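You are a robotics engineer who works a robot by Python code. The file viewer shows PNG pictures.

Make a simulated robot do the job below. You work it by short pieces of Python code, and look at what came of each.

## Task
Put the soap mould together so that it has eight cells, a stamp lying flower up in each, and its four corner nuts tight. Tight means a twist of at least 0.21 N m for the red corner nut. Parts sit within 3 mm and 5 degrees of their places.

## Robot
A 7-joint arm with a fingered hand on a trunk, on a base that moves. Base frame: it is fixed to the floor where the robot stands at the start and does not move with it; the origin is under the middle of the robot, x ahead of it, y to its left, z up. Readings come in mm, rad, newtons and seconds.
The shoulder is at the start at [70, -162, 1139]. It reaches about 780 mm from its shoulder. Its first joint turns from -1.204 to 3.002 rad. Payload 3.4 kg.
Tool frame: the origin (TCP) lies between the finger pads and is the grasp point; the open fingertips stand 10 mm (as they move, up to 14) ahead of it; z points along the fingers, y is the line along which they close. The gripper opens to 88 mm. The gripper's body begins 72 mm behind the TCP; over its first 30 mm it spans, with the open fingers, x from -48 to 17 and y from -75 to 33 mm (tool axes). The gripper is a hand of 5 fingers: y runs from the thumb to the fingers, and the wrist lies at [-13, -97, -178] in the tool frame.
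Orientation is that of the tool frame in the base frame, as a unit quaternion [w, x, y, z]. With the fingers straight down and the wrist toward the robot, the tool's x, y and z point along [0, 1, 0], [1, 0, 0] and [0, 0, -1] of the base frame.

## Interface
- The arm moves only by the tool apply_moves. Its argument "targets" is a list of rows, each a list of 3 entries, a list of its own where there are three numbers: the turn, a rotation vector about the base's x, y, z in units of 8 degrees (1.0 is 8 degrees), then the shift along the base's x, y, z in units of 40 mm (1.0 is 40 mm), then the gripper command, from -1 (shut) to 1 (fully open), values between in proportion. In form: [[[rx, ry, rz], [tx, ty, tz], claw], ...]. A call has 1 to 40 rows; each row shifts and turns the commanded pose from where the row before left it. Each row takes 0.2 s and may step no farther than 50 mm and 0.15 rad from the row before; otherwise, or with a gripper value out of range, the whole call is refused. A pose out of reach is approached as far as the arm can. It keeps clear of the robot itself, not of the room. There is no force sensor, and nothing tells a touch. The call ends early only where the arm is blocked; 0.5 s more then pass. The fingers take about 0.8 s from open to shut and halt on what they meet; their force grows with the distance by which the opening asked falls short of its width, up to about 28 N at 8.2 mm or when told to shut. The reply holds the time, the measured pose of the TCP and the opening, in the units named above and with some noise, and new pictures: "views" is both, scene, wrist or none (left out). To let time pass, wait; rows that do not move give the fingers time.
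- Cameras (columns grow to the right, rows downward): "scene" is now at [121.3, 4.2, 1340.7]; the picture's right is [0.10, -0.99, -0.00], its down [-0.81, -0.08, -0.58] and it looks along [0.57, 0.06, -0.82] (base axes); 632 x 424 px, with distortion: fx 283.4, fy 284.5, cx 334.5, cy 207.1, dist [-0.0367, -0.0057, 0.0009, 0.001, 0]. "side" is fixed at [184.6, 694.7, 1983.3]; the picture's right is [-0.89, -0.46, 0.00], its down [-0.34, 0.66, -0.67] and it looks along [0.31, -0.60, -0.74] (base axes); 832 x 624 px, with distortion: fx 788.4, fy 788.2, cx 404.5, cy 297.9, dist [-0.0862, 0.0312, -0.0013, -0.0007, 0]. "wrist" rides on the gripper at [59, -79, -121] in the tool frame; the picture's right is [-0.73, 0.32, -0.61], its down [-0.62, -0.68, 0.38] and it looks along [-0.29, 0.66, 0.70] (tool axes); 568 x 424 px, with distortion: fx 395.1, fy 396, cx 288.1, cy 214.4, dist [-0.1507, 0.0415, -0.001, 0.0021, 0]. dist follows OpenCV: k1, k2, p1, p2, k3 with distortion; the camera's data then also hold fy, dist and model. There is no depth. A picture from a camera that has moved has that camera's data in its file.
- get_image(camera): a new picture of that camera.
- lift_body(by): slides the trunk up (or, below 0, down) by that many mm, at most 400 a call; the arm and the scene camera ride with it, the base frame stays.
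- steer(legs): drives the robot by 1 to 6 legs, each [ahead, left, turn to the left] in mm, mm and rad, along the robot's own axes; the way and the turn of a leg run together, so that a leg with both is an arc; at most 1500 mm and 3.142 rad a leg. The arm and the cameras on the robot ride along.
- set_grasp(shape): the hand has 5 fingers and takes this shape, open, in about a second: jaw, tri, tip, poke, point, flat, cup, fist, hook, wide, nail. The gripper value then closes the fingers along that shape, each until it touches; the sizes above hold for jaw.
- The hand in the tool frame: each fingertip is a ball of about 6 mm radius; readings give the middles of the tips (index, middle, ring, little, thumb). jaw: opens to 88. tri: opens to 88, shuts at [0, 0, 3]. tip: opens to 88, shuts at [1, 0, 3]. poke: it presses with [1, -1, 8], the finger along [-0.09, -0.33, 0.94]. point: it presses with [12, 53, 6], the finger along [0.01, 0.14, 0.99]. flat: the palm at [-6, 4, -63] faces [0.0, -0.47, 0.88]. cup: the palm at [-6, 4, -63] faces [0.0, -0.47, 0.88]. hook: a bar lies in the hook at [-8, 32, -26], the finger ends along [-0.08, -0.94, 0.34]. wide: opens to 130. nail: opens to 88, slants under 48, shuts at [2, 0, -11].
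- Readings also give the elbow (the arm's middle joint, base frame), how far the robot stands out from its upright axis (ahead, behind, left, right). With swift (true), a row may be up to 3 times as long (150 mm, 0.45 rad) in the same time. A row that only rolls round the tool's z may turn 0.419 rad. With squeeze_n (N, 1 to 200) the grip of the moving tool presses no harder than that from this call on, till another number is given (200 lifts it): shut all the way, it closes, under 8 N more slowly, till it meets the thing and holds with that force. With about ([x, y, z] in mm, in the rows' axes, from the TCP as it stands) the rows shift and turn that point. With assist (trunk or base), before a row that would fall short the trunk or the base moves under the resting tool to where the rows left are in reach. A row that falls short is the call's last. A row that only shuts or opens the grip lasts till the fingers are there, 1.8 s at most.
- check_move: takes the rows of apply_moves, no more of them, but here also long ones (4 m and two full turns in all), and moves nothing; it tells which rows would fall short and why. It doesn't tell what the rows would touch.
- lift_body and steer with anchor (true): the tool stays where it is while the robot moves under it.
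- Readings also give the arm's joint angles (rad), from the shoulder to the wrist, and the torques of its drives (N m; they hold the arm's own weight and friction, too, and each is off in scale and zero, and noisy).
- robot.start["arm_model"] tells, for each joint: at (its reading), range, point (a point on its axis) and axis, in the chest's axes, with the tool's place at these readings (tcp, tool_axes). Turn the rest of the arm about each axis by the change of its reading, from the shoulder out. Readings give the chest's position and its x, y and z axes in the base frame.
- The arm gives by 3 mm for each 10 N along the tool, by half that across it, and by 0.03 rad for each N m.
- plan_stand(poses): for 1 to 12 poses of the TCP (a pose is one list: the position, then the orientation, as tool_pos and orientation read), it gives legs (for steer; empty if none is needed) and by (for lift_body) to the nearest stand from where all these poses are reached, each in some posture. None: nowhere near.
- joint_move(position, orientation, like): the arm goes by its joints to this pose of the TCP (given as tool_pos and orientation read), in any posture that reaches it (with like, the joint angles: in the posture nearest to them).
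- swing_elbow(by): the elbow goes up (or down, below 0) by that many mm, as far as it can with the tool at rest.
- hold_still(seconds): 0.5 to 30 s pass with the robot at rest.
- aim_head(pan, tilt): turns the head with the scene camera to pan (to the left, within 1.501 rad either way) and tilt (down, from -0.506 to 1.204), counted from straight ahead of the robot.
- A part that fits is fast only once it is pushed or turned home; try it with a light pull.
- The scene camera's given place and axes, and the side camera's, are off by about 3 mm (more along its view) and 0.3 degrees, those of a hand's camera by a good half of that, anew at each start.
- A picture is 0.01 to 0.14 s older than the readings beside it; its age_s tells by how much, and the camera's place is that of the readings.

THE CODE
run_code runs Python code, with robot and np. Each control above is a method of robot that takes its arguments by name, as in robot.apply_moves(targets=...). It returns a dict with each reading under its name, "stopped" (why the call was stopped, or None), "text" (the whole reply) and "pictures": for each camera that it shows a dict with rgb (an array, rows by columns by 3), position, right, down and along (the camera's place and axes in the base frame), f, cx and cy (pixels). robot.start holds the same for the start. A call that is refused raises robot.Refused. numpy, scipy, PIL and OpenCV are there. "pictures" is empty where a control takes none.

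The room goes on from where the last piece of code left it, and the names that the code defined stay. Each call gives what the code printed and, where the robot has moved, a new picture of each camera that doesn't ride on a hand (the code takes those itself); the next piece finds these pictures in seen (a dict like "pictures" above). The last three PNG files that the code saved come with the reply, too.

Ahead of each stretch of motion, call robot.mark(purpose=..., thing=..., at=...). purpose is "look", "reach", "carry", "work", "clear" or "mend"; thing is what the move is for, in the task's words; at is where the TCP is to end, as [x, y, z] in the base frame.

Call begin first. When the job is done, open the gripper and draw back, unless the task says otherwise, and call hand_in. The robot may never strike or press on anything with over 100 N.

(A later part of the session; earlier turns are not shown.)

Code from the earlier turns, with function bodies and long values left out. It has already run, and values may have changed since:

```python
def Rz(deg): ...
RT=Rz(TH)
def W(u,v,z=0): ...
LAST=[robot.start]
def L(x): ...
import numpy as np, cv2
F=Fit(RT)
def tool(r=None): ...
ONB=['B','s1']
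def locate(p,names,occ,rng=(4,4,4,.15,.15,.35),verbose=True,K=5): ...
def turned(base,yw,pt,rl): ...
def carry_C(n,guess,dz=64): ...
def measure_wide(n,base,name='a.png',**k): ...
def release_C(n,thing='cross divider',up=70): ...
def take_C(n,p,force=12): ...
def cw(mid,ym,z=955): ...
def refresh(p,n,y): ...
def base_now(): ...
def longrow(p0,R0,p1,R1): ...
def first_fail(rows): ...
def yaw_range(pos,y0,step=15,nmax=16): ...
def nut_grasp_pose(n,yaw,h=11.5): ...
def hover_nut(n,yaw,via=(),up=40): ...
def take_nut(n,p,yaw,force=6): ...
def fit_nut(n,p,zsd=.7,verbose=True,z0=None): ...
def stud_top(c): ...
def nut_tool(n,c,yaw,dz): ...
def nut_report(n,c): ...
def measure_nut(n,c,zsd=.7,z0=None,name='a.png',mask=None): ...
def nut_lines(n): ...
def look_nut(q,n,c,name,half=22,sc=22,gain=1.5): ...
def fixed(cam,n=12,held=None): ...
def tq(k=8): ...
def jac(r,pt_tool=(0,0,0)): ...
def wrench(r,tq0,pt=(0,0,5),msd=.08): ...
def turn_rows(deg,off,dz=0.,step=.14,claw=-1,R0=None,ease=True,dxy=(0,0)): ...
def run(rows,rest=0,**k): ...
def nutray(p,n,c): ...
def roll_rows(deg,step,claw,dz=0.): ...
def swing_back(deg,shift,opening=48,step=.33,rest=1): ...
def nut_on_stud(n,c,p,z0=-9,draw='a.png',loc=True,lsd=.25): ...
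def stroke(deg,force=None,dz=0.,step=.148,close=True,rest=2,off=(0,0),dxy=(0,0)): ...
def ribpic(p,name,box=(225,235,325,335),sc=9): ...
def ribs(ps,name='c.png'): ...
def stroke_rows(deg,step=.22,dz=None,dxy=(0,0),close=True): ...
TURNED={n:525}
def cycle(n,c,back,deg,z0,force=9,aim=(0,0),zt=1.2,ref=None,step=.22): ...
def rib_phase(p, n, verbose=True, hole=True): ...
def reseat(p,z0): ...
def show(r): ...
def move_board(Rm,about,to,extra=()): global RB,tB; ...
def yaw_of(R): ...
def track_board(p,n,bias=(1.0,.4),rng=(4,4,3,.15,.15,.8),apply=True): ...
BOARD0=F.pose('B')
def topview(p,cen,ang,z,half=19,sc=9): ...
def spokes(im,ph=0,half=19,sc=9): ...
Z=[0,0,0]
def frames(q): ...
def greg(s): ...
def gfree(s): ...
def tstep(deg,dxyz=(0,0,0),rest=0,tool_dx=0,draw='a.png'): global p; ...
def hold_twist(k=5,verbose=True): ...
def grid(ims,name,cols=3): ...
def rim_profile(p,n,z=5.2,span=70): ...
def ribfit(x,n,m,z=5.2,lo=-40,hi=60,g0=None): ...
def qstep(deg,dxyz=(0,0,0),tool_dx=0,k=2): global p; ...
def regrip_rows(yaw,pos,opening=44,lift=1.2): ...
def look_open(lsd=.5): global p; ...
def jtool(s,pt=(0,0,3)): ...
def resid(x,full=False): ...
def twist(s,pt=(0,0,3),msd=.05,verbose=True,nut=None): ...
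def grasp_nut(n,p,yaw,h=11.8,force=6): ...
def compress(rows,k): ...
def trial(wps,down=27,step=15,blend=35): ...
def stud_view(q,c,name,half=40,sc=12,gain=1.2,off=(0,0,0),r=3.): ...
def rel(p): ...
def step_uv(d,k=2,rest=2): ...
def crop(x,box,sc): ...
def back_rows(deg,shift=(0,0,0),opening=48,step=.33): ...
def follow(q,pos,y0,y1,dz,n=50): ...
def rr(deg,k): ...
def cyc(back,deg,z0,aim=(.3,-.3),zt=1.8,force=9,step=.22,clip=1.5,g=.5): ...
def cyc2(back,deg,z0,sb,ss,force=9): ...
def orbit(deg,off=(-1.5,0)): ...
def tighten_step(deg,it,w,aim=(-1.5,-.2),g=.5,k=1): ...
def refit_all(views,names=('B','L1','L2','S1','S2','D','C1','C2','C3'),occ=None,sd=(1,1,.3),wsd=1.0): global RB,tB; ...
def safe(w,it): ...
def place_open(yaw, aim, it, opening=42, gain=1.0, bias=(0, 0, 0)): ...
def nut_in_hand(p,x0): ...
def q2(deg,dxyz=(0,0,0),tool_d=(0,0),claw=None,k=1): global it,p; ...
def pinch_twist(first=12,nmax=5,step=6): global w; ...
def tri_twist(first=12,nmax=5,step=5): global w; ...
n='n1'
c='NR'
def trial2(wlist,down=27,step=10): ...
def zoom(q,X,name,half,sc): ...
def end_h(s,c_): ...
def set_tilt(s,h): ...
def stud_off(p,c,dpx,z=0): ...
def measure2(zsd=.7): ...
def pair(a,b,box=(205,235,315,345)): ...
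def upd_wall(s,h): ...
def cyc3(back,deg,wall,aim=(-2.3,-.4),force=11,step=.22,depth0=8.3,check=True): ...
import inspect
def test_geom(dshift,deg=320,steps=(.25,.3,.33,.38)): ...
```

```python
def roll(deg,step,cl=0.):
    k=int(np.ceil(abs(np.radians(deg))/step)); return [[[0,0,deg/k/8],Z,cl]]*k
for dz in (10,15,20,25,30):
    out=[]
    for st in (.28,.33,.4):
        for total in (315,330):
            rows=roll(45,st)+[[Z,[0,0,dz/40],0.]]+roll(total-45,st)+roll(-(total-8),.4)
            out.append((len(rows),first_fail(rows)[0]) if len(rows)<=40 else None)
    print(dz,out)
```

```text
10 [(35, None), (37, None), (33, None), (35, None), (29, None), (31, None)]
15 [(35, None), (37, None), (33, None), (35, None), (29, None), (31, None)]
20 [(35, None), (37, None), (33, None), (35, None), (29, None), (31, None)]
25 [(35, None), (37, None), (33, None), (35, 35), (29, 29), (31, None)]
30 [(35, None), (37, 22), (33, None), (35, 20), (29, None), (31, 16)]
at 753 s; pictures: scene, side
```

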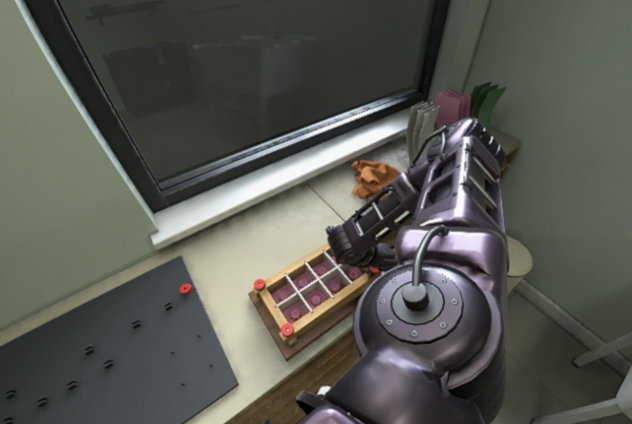

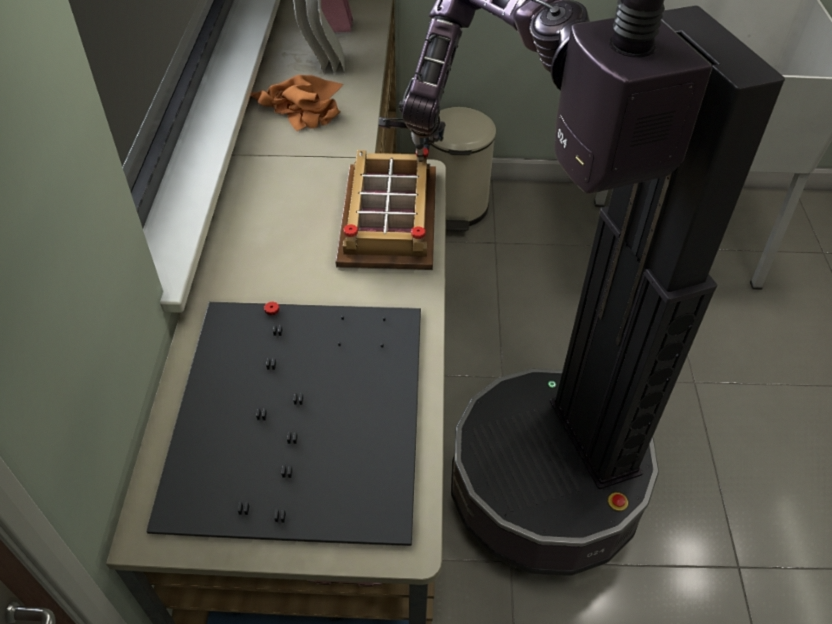

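```python
robot.mark(purpose='work',thing='corner nut',at=L(W(*tool()[0])))
cl=48/44-1
rows=[[Z,Z,cl],[[0,0,1.0],[0,0,2.0/40],cl],[[0,0,2.2],Z,cl],[[0,0,1.6],Z,cl],[[0,0,.7],Z,cl]]
r=run(rows)
r=robot.lift_body(by=-15,anchor=True); show(r); print(r['text'][:400]); print(tool(),yaw_of(tool()[1]))
print([first_fail(roll(280,st)) for st in (.25,.3,.33,.4)])
```

```text
t 755.6 stop None tcp(uv) [ 476.65 -865.53  903.4 ] rpy [ -0.21  -0.14 -55.  ] gap 49.2 base [ 119.33 -516.82] 20.62 chest z 1313.1
   q [1.03, 1.614, -2.154, 2.162, 0.215, -1.211, 2.578] tq [1.82, 3.33, 1.96, 1.3, -0.23, -0.17, 0.09] elbow [ 353.94 -931.84 1294.3 ]
   tips [[7.0, 30.2, 3.1], [-6.5, 31.2, 2.8]] [0.3, -31.3, 3.1] roll room [0.873, -1.222]
t 756.5 stop None tcp(uv) [ 476.97 -865.57  903.5 ] rpy [ -0.1    0.06 -54.94] gap 49.2 base [ 119.33 -516.82] 20.62 chest z 1304.2
   q [1.079, 1.653, -2.166, 2.192, 0.23, -1.218, 2.532] tq [1.28, 3.05, 1.9, 1.08, -0.51, -0.17, 0.06] elbow [ 341.83 -939.53 1286.5 ]
time: 756.5
tool_pos: [799.1, -581.5, 903.5]
orientation: [0.0, 0.865, 0.501, -0.001]
finger_gap: 49.2
shape: tri
fingertips: [[7.0, 30.2, 3.1], [-6.5, 31.2, 2.8], [-21.6, -4.1, -47.3], [-29.8, -6.5, -52.0], [0.3, -31.3, 3.1]]
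joint angles: [1.079, 1.653, -2.166, 2.192, 0.23, -1.218, 2.532]
joint torques: [1.28, 3.05, 1.9, 1.08, -0.51, -0.17, 0.06]
elbow: [708.1, -705.8, 1286.5]
trunk travel left 
(array([ 476.97, -865.57,  903.5 ]), array([[ 0.82,  0.57, -0.  ],
       [ 0.57, -0.82, -0.  ],
       [-0.  , -0.  , -1.  ]])) -54.94199799863271
[(None, ''), (None, ''), (None, ''), (None, '')]
at 757 s; pictures: scene, side
```

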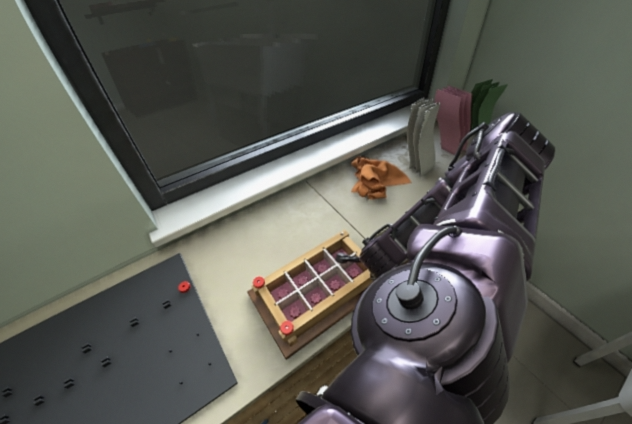

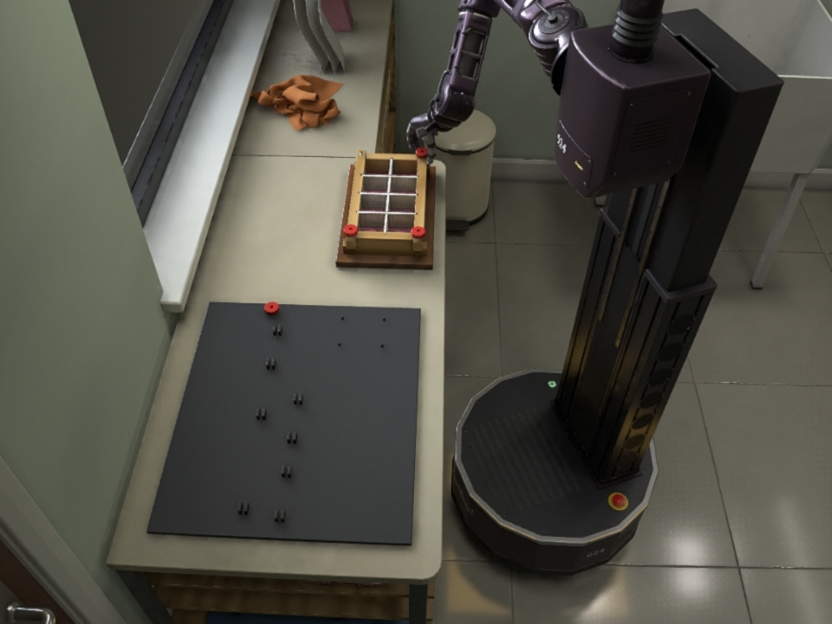

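```python
robot.mark(purpose='work',thing='corner nut',at=L(W(*(stud_top(c)+[-2.3,-.4,2.]))))
p0,p,w=cyc3(283,315,'L2',force=12,depth0=8.6)
crop(p,'a.png') if False else None
```

```text
t 761.2 stop None tcp(uv) [ 476.15 -864.96  901.9 ] rpy [  -0.15    0.21 -131.78] gap 49.2 base [ 119.33 -516.82] 20.62 chest z 1304.3
   q [1.408, 1.436, -2.264, 1.85, -1.852, 1.412, 0.059] tq [4.46, 1.43, 2.31, 0.97, 0.0, 0.44, 0.07] elbow [ 407.47 -905.01 1275.1 ]
   tips [[7.0, 30.2, 3.1], [-6.5, 31.2, 2.8]] [0.3, -31.3, 3.1] roll room [5.76, -1.222]
locate [138, 137, 137, 130, 79] n=442 med 0.27 inl 0.73 [ 5.47 -0.35  1.4   0.14  0.04 -0.09] sd [0.16 0.18 0.17]
   nut [53, 53, 53, 53, 53] n=81 med 0.17 off tip [  0.19  -0.01 -10.65] sd [0.32 0.11 0.43] in tool [-2.29  1.85 14.25] vtool [ 481.38 -865.27  902.62]
t 768.8 stop None tcp(uv) [ 477.51 -863.94  899.4 ] rpy [ -0.31   0.19 -87.08] gap 19.0 base [ 119.33 -516.82] 20.62 chest z 1299.0
   q [1.424, 1.536, -2.386, 2.114, 0.686, -1.405, 2.845] tq [2.28, 0.56, 2.02, 1.57, 0.27, -0.11, 0.05] elbow [ 376.72 -923.51 1274.1 ]
   tips [[8.0, 16.3, 3.2], [-6.8, 14.7, 3.0]] [0.5, -16.8, 1.6] roll room [0.175, -2.967]
   t 768.8 F [-0.6 -0.8  1.6] M [-0.   -0.02] TWIST 0.10 +- 0.04 res [-0.7 -1.1  0.9 -0.7  0.6 -0.1 -0.3] gap 19.0
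locate [164, 164, 163, 149, 86] n=557 med 0.38 inl 0.68 [2.1  1.89 0.72 0.03 0.23 0.32] sd [0.18 0.19 0.1 ]
   nut [43, 43, 43, 43, 43] n=64 med 0.21 off tip [ -0.21   0.09 -11.26] sd [0.21 0.33 0.48] in tool [-1.39  1.25 12.75] vtool [ 479.43 -863.68  900.51]
did 315 turned 958
at 769 s; pictures: scene, side, b.png, a.png
```

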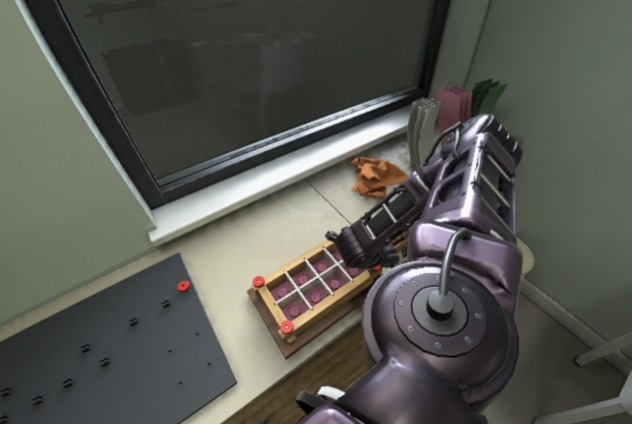

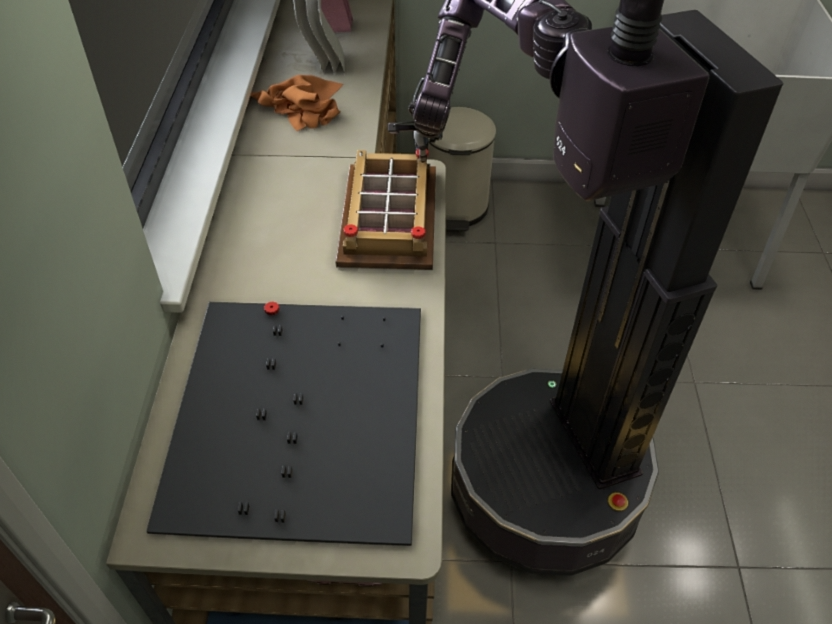

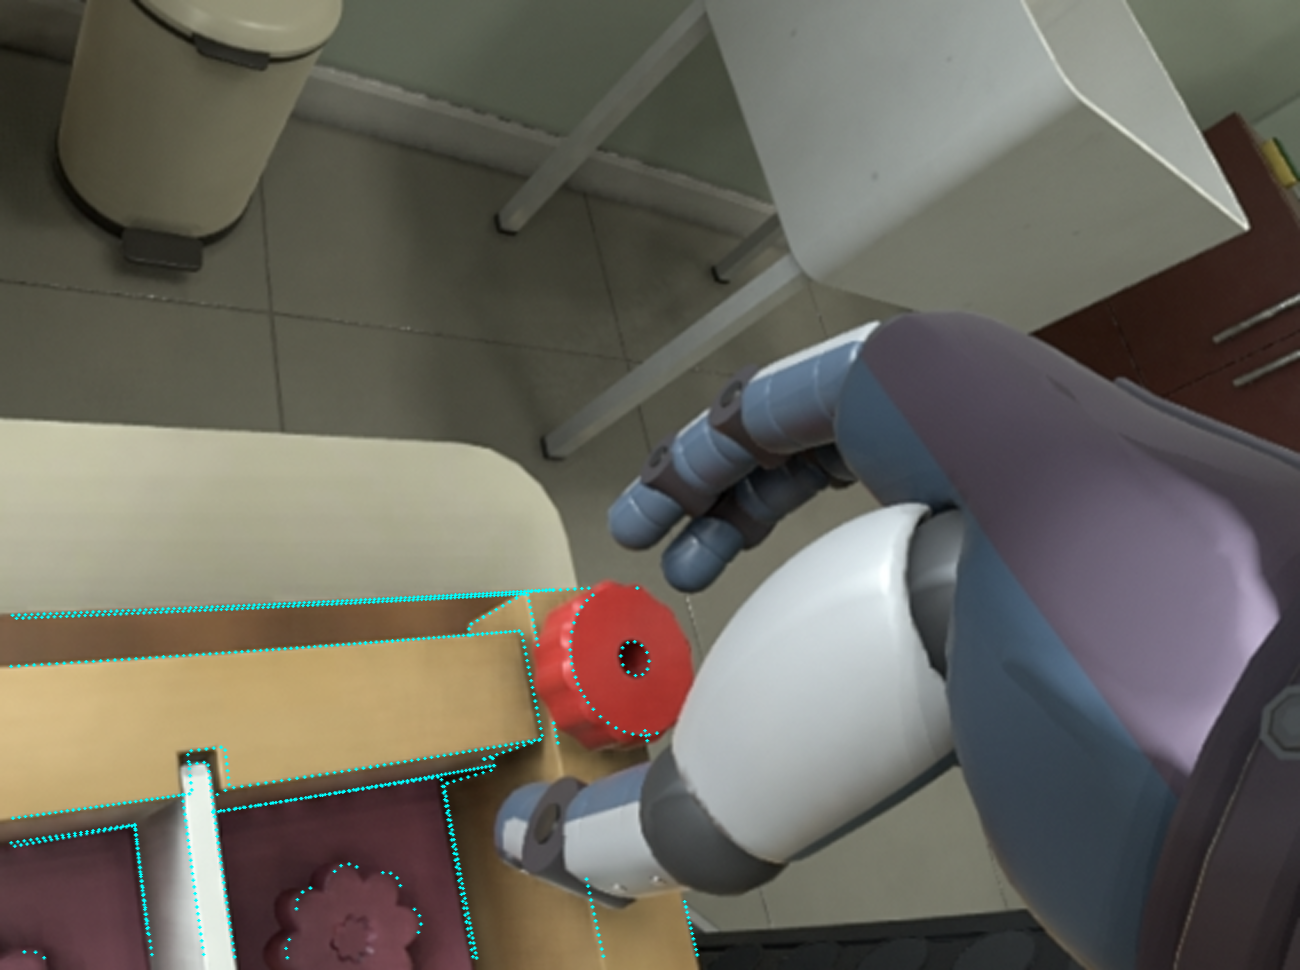

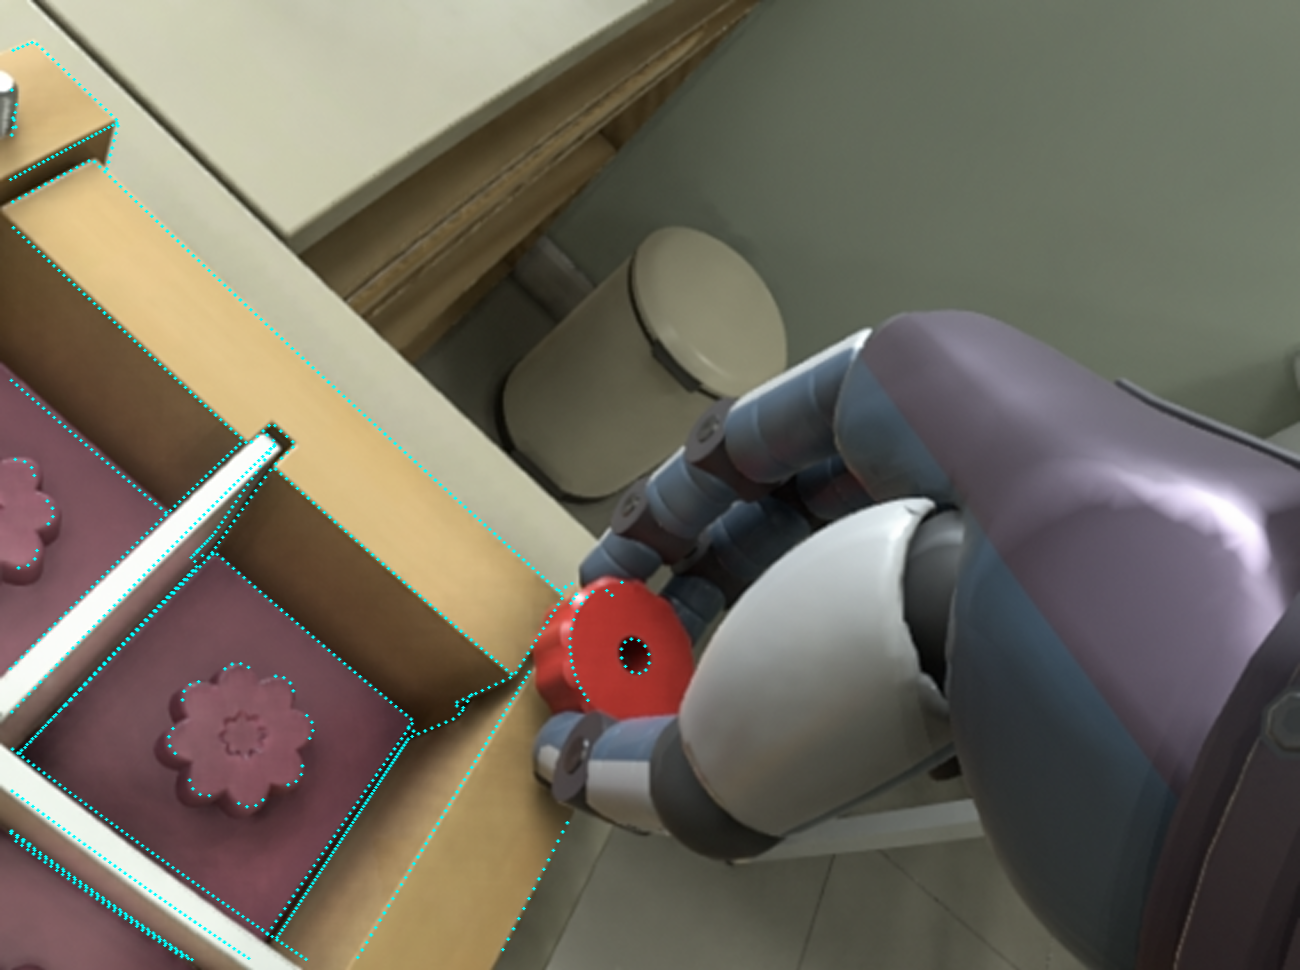

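```python
print([first_fail(back_rows(315,(0,0,1),step=st)) for st in (.25,.3,.33,.38)])
robot.mark(purpose='work',thing='corner nut',at=L(W(*(stud_top(c)+[-2.3,-.4,1.]))))
p0,p,w=cyc3(315,315,'L2',force=13,depth0=8.6)
```

```text
[(None, ''), (None, ''), (None, ''), (None, '')]
t 774.2 stop None tcp(uv) [ 474.42 -867.47  901.1 ] rpy [  -0.32   -0.16 -131.78] gap 49.2 base [ 119.33 -516.82] 20.62 chest z 1301.3
   q [1.445, 1.445, -2.299, 1.859, -1.855, 1.415, 0.056] tq [3.64, 0.71, 2.43, 0.65, -0.01, 0.42, 0.07] elbow [ 404.29 -910.15 1275.9 ]
   tips [[6.9, 29.4, 4.2], [-7.9, 29.8, 3.5]] [0.1, -30.8, 3.1] roll room [5.76, -1.222]
locate [144, 126, 126, 125, 71] n=445 med 0.33 inl 0.71 [ 3.96  0.05  1.23  0.07 -0.09 -0.31] sd [0.2  0.17 0.13]
   nut [56, 55, 55, 55, 55] n=84 med 0.24 off tip [ -0.29   0.   -11.03] sd [0.3  0.11 0.38] in tool [-1.24 -0.23 15.02] vtool [ 478.77 -866.1   903.  ]
t 781.5 stop None tcp(uv) [ 475.45 -865.74  898.9 ] rpy [  0.     0.   -87.19] gap 16.6 base [ 119.33 -516.82] 20.62 chest z 1297.2
   q [1.426, 1.546, -2.384, 2.122, 0.679, -1.414, 2.843] tq [3.35, 0.77, 3.13, 2.15, -0.37, -0.07, 0.04] elbow [ 374.79 -923.38 1273.8 ]
   tips [[6.5, 12.1, 3.5], [-8.4, 13.2, 3.8]] [-1.4, -19.9, 3.5] roll room [0.175, -3.142]
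   t 781.5 F [ 0.8 -2.1 -1.8] M [ 0.01 -0.01] TWIST -0.00 +- 0.04 res [-1.   1.3  1.  -0.2  0.2  0.2 -0.2] gap 16.6
locate [75, 74, 74, 74, 63] n=355 med 0.47 inl 0.59 [ 2.    0.05 -0.12  0.02  0.17  0.38] sd [0.28 0.16 0.18]
   nut [15, 15, 15, 15, 10] n=32 med 0.27 off tip [-0.5   0.18 -9.11] sd [0.25 0.41 0.64] in tool [ 1.51 -1.7   9.42] vtool [ 476.37 -866.65  899.33]
did 315 turned 1273
at 782 s; pictures: scene, side, b.png, a.png
```

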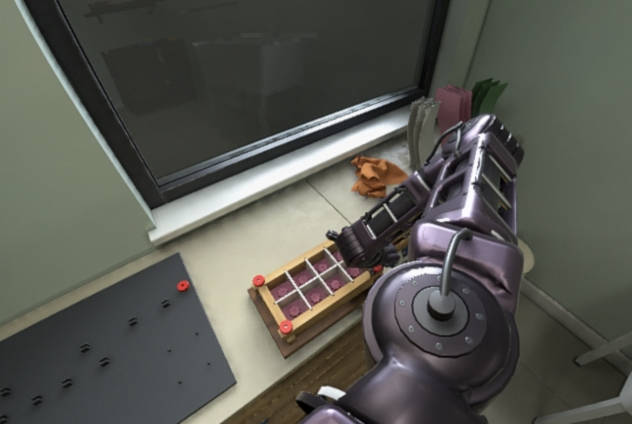

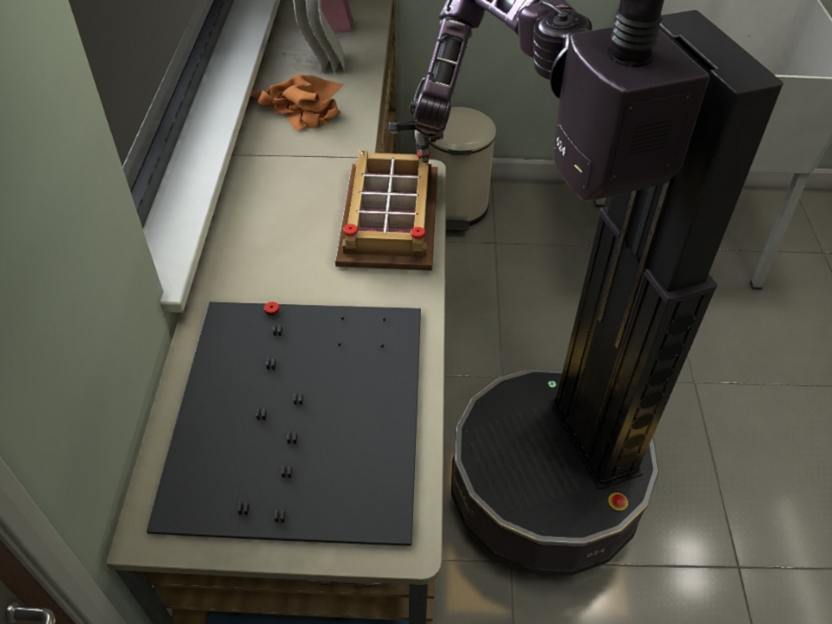

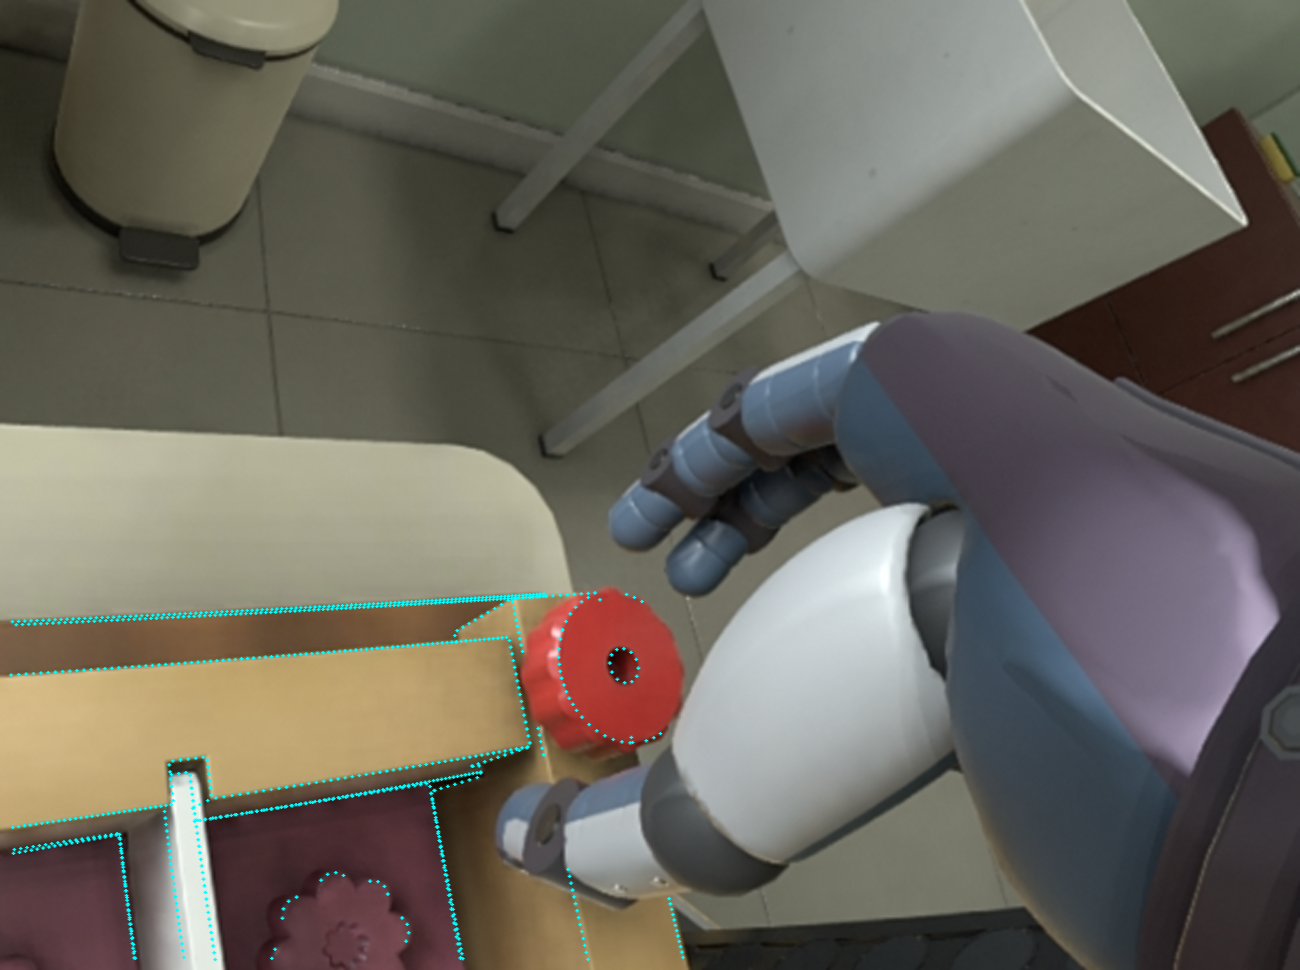

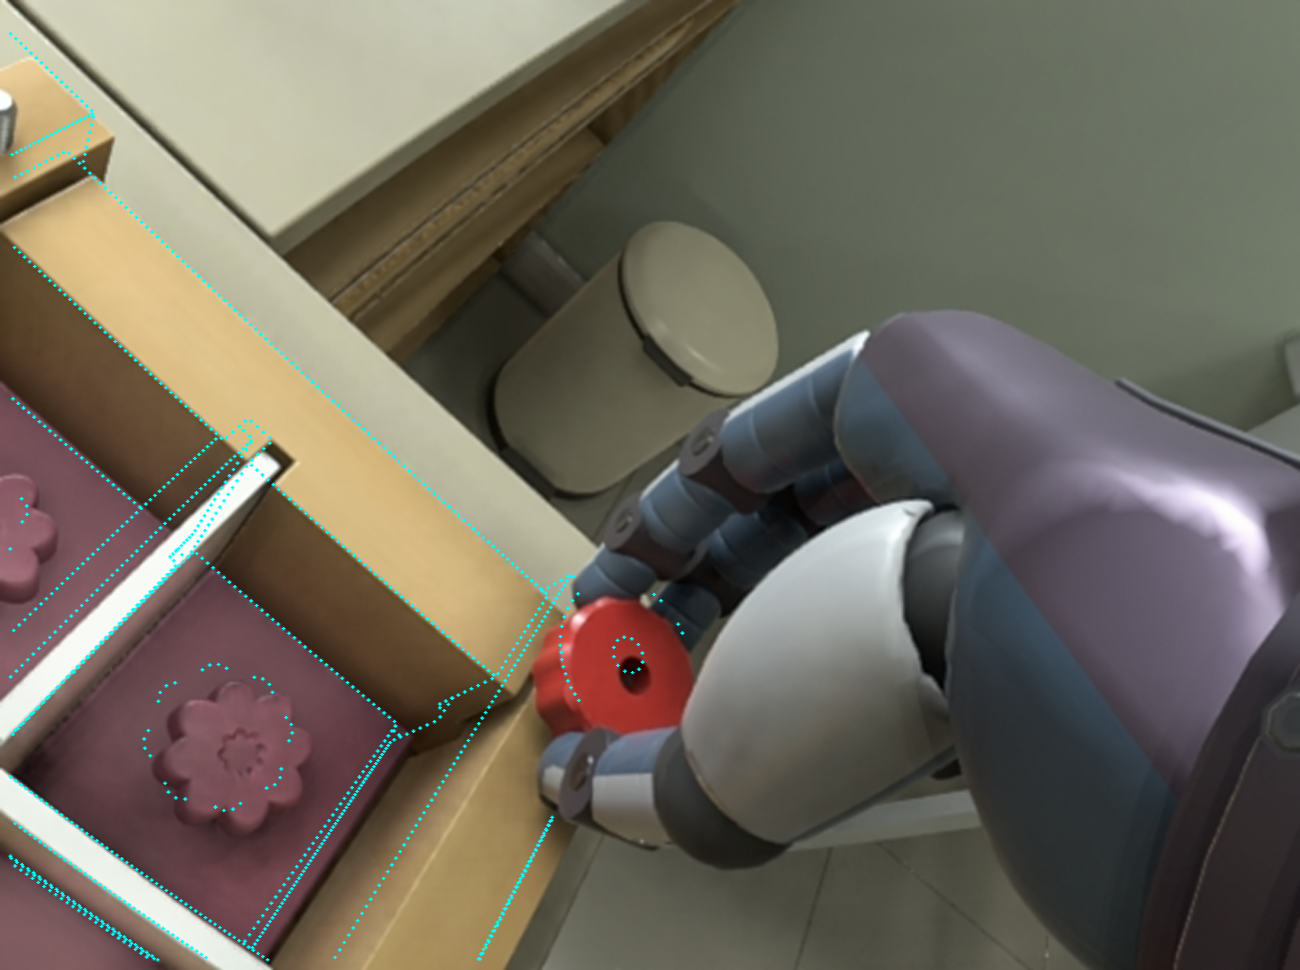

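```python
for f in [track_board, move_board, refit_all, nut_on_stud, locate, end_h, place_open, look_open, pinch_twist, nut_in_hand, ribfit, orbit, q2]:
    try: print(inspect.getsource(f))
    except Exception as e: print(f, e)
print({k:round(v,2) for k,v in F.G.items()}); print(BOARD0)
```

```text
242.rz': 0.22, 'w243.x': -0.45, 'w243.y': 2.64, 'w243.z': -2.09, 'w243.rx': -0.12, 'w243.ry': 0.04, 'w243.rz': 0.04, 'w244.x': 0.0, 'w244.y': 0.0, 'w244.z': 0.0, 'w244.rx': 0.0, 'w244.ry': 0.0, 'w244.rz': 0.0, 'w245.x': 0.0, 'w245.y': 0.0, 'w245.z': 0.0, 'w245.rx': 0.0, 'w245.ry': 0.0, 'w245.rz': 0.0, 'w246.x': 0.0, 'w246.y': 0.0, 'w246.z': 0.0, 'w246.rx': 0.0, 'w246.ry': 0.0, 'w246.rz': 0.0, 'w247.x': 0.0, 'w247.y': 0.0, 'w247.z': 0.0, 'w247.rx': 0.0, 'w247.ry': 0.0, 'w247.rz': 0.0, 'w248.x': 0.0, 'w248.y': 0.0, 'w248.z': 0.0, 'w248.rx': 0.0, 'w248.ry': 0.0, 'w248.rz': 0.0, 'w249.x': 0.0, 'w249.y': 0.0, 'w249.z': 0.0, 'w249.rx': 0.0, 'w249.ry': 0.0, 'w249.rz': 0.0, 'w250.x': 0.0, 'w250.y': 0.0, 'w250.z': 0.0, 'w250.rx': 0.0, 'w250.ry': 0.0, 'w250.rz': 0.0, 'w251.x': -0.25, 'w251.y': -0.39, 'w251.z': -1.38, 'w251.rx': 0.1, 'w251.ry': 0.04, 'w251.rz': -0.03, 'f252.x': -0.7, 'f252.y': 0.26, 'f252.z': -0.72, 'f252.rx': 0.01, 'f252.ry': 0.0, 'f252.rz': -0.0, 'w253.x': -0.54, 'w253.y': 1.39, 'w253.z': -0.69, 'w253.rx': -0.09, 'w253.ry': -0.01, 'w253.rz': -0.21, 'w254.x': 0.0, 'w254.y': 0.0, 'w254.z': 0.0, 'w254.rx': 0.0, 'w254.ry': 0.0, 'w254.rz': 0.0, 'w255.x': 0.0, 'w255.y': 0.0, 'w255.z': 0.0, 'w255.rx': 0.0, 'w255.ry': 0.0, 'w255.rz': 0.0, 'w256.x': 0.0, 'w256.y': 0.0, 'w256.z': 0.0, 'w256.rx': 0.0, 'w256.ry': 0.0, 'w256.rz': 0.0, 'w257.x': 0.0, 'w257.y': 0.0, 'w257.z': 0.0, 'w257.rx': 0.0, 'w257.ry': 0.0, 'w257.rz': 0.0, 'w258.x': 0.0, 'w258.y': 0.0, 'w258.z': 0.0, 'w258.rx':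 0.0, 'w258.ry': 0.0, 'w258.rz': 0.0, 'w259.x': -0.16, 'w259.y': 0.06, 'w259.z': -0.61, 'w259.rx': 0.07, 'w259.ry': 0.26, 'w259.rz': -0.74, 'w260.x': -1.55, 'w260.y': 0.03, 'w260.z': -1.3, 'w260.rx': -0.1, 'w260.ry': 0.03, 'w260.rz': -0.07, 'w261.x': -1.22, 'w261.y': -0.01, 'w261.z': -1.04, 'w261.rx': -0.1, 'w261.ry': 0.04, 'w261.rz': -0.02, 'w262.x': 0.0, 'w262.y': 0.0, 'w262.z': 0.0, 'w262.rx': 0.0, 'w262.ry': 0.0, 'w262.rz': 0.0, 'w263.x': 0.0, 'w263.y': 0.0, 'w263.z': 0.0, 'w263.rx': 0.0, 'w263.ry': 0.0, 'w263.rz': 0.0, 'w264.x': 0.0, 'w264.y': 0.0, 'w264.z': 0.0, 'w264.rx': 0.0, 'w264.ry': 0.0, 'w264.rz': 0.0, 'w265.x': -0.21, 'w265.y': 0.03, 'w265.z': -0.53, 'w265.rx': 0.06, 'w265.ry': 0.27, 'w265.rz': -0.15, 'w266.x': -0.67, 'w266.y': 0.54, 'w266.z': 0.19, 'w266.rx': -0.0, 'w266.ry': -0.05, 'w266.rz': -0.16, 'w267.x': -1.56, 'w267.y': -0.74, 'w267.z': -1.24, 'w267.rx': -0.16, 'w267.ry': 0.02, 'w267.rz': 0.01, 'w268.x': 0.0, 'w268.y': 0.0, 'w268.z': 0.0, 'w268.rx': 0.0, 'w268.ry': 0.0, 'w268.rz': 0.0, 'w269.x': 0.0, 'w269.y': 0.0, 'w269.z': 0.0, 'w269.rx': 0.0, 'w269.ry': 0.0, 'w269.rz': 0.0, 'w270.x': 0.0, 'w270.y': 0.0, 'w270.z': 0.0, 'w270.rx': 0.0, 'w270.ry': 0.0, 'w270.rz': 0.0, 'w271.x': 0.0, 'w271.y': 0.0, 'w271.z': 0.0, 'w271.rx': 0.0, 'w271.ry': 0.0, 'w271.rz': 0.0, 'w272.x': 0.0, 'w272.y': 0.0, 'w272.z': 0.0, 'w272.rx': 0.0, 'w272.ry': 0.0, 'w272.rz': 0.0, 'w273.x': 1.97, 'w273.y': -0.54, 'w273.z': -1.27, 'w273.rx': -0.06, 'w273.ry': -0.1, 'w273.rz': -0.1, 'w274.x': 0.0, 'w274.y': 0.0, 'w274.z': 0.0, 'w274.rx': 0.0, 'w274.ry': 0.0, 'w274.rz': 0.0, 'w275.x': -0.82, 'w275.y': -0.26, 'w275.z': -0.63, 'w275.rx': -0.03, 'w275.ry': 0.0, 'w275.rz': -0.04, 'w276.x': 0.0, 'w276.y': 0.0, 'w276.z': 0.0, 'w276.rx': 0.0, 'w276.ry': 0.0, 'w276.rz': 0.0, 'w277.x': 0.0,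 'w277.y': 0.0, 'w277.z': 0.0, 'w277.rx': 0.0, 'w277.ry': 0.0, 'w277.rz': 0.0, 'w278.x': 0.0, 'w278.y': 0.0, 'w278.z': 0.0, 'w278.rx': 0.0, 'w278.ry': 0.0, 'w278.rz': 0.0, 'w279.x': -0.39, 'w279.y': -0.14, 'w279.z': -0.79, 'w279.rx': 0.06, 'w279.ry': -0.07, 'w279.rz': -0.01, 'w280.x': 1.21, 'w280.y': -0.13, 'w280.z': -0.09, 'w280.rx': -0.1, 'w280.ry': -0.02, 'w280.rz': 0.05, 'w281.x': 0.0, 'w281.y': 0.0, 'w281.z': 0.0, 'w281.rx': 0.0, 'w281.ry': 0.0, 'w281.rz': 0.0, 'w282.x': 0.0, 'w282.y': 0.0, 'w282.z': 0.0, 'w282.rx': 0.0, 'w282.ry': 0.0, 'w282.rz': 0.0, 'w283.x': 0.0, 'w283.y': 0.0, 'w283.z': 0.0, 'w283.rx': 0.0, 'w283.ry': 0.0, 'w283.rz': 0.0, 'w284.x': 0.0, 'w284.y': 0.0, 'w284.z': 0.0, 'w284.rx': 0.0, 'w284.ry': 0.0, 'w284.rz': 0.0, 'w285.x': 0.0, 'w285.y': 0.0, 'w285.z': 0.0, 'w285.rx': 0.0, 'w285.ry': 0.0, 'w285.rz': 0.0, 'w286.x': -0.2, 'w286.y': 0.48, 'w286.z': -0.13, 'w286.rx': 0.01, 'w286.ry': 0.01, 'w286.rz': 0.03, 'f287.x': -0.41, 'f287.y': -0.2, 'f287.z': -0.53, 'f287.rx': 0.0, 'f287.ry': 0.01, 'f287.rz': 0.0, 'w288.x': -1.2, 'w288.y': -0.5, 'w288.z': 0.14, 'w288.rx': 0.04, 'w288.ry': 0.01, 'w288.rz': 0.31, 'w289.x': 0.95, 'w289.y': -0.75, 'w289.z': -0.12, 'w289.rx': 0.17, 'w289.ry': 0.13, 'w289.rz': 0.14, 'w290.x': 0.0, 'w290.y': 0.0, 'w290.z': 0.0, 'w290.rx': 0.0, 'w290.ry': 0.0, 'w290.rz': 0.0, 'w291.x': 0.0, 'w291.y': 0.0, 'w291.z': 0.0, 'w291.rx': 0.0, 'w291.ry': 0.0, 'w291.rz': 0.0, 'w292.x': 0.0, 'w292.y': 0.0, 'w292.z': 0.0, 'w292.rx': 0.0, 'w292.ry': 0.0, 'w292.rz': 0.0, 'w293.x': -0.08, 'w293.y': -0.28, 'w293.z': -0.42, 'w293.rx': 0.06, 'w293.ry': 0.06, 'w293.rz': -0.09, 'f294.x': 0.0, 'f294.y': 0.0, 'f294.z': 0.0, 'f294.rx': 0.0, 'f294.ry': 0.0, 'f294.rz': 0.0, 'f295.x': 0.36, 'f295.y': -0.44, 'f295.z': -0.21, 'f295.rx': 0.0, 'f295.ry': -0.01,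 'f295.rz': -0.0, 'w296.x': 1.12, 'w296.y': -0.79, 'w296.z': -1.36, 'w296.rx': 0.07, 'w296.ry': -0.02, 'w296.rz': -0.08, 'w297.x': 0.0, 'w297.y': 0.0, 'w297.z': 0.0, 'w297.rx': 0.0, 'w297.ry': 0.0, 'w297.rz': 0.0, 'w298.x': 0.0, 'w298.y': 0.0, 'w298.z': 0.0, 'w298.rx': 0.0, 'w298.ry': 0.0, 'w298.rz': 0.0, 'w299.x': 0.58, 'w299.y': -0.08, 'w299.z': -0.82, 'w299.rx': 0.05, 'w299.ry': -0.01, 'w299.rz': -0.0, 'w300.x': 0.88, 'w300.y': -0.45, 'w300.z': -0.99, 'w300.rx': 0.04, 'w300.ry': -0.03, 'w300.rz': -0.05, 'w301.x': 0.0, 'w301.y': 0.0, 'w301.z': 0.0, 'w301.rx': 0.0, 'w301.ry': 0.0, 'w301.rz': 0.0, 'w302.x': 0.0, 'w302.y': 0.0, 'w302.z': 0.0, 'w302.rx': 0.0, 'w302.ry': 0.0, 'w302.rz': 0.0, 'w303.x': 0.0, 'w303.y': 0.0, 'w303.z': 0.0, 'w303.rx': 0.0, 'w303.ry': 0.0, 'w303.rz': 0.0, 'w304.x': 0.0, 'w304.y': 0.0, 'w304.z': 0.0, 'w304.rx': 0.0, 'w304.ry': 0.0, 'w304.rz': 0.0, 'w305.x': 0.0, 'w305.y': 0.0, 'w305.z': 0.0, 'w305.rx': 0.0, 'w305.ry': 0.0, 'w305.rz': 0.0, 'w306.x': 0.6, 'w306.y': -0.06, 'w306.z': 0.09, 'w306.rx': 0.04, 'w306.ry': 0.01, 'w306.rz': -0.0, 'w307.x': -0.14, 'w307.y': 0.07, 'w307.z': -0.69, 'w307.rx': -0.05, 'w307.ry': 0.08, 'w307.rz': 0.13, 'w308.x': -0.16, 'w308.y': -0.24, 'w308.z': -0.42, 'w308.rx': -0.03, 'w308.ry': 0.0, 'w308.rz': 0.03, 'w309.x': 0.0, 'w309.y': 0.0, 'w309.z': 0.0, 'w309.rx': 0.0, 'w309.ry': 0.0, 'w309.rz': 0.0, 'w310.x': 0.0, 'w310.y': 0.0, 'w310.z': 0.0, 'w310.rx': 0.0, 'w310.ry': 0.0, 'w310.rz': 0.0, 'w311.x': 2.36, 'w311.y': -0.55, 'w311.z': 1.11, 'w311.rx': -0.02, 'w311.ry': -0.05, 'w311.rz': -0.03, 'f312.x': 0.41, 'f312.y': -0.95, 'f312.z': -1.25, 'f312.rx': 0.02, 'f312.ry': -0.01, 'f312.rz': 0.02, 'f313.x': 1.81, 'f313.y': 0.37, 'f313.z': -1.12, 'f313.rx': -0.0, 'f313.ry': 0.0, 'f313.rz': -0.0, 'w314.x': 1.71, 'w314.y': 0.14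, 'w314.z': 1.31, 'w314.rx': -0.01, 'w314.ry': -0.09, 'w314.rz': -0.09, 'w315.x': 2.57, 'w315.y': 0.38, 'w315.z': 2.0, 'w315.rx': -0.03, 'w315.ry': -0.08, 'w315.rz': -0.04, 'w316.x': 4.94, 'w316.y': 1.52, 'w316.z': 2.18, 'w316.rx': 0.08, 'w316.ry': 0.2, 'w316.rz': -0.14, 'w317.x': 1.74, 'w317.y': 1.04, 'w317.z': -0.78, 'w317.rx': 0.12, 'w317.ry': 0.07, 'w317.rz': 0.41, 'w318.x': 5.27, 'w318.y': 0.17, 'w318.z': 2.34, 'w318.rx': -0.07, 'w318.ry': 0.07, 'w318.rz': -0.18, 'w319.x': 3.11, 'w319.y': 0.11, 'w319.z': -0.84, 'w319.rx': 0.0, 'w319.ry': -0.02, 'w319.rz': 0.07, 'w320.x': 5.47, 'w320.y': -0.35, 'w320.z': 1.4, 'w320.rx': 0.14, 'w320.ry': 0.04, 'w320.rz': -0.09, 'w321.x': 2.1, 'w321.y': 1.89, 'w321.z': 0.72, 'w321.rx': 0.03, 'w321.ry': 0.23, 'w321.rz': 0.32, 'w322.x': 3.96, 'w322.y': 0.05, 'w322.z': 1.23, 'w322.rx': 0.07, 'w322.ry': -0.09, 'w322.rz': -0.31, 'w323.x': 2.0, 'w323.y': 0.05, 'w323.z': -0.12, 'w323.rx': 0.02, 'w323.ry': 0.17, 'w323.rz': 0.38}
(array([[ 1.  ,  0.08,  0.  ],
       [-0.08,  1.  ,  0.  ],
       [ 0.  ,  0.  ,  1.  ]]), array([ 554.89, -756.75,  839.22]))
at 782 s; pictures: none, as the robot has not moved
```

```python
def board_off():
    R,t=F.pose('B'); R0,t0=BOARD0; a=np.degrees(np.arctan2((R@R0.T)[1,0],(R@R0.T)[0,0])); print('board off start',(t-t0).round(1),'|%.1f| turn %.1f'%(np.linalg.norm(t-t0),a)); 
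board_off()
NLs=stud_top('NL').copy(); old=stud_top('NR').copy()
# first guess: turned about its left end so that the right end went 4.5 mm toward the robot
move_board(Rz(-1.1),stud_top('NL')+[60,0,0],stud_top('NL')+[60,0,0],extra=[n]); print(stud_top('NR')-old)
track_board(p,n,bias=(2.0,.6))
qs=fixed('side',held=False) if False else fixed('side')
refit_all([p,qs]); print(stud_top('NR')-old, stud_top('NL')-NLs); board_off()
d,it=nut_on_stud(n,c,p,z0=-12,lsd=.5)
```

```text
board off start [-7.6 19.2  0. ] |20.6| turn 3.9
[-4.9   1.24  0.  ]
track [223, 220, 220, 219, 219, 150, 113] med 0.27 board moved at the hand [-0.32  0.33 -0.06] turn 0.01
   side 1022 med|r| 0.25 inl 0.88
[-0.1   0.61 -0.45  0.01 -0.01 -0.01]
   wrist 668 med|r| 0.18 inl 0.87
   side 659 med|r| 0.23 inl 0.86
{'B': [-0.23, 0.76, 0.12], 'L1': [-0.16, 1.67, 0.07], 'L2': [-0.07, -0.26, 0.12], 'S1': [0.47, 0.27, 0.11], 'S2': [0.12, 0.64, 0.22], 'D': [1.66, -0.44, -0.22], 'C1': [0.0, -0.05, 0.0], 'C2': [0.06, -0.02, -0.01], 'C3': [0.09, 0.36, -0.02]}
[-5.18  2.17  0.  ] [-0.84  2.1   0.  ]
board off start [-10.6  20.2   0. ] |22.8| turn 2.9
locate [230, 222, 221, 220, 202] n=580 med 0.23 inl 0.82 [ 2.01  1.01  0.51  0.01 -0.07  0.07] sd [0.21 0.12 0.09]
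   nut [46, 46, 46, 46, 46] n=77 med 0.30 off tip [  0.17  -0.52 -11.9 ] sd [0.2  0.34 0.47] in tool [-3.12 -2.19 12.63] vtool [ 476.45 -865.42  899.76]
at 782 s; pictures: a.png
```

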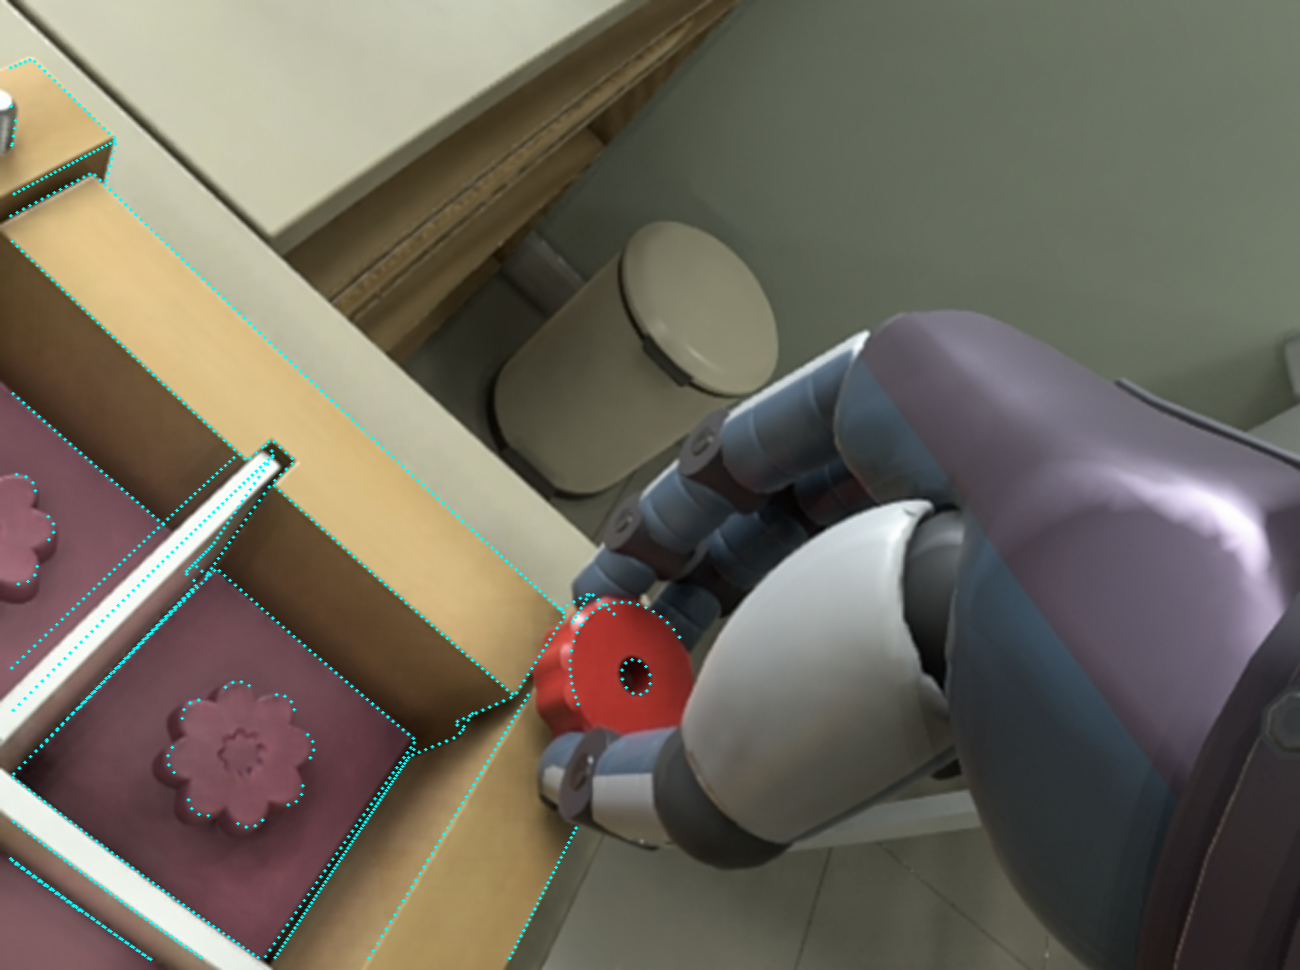

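```python
print(stud_top(c)); tgt=stud_top(c)+[-2.0,-.4,-12.1+13.4]; d=tgt-tool()[0]; print(d)
robot.mark(purpose='work',thing='corner nut',at=L(W(*tgt)))
print([first_fail(back_rows(282,d,step=st)) for st in (.25,.3,.33,.38)])
r=swing_back(282,d,rest=2)
it=look_open(); F.draw(p,ONB+[n],'a.png',occ=ONB+[n],gain=1.15)
```

```text
[ 473.08 -862.87  899.02]
[-4.37  2.47  1.42]
[(None, ''), (None, ''), (None, ''), (None, '')]
t 787.0 stop None tcp(uv) [ 471.3  -864.23  900.2 ] rpy [  -0.26    0.01 -165.26] gap 48.0 base [ 119.33 -516.82] 20.62 chest z 1293.6
   q [1.511, 1.452, -2.328, 1.674, -1.459, 1.374, 0.264] tq [4.89, 0.44, 2.5, 0.0, 0.09, 0.35, 0.04] elbow [ 399.77 -908.03 1273.1 ]
   tips [[7.7, 30.2, 2.1], [-6.1, 29.9, 3.0]] [-0.1, -30.8, 1.3] roll room [4.887, -1.745]
locate [93, 93, 93, 93, 93] n=272 med 0.20 inl 0.82 [ 0.12  1.07 -1.25 -0.04  0.13 -0.03] sd [0.31 0.19 0.28]
   nut [51, 51, 51, 51, 51] n=78 med 0.17 off tip [ -0.27   0.33 -12.41] sd [0.34 0.14 0.45] in tool [-1.15 -2.43 12.81] vtool [ 470.79 -864.29  899.43]
   ribs open [18.18  0.23  0.25]
at 787 s; pictures: scene, side, a.png
```

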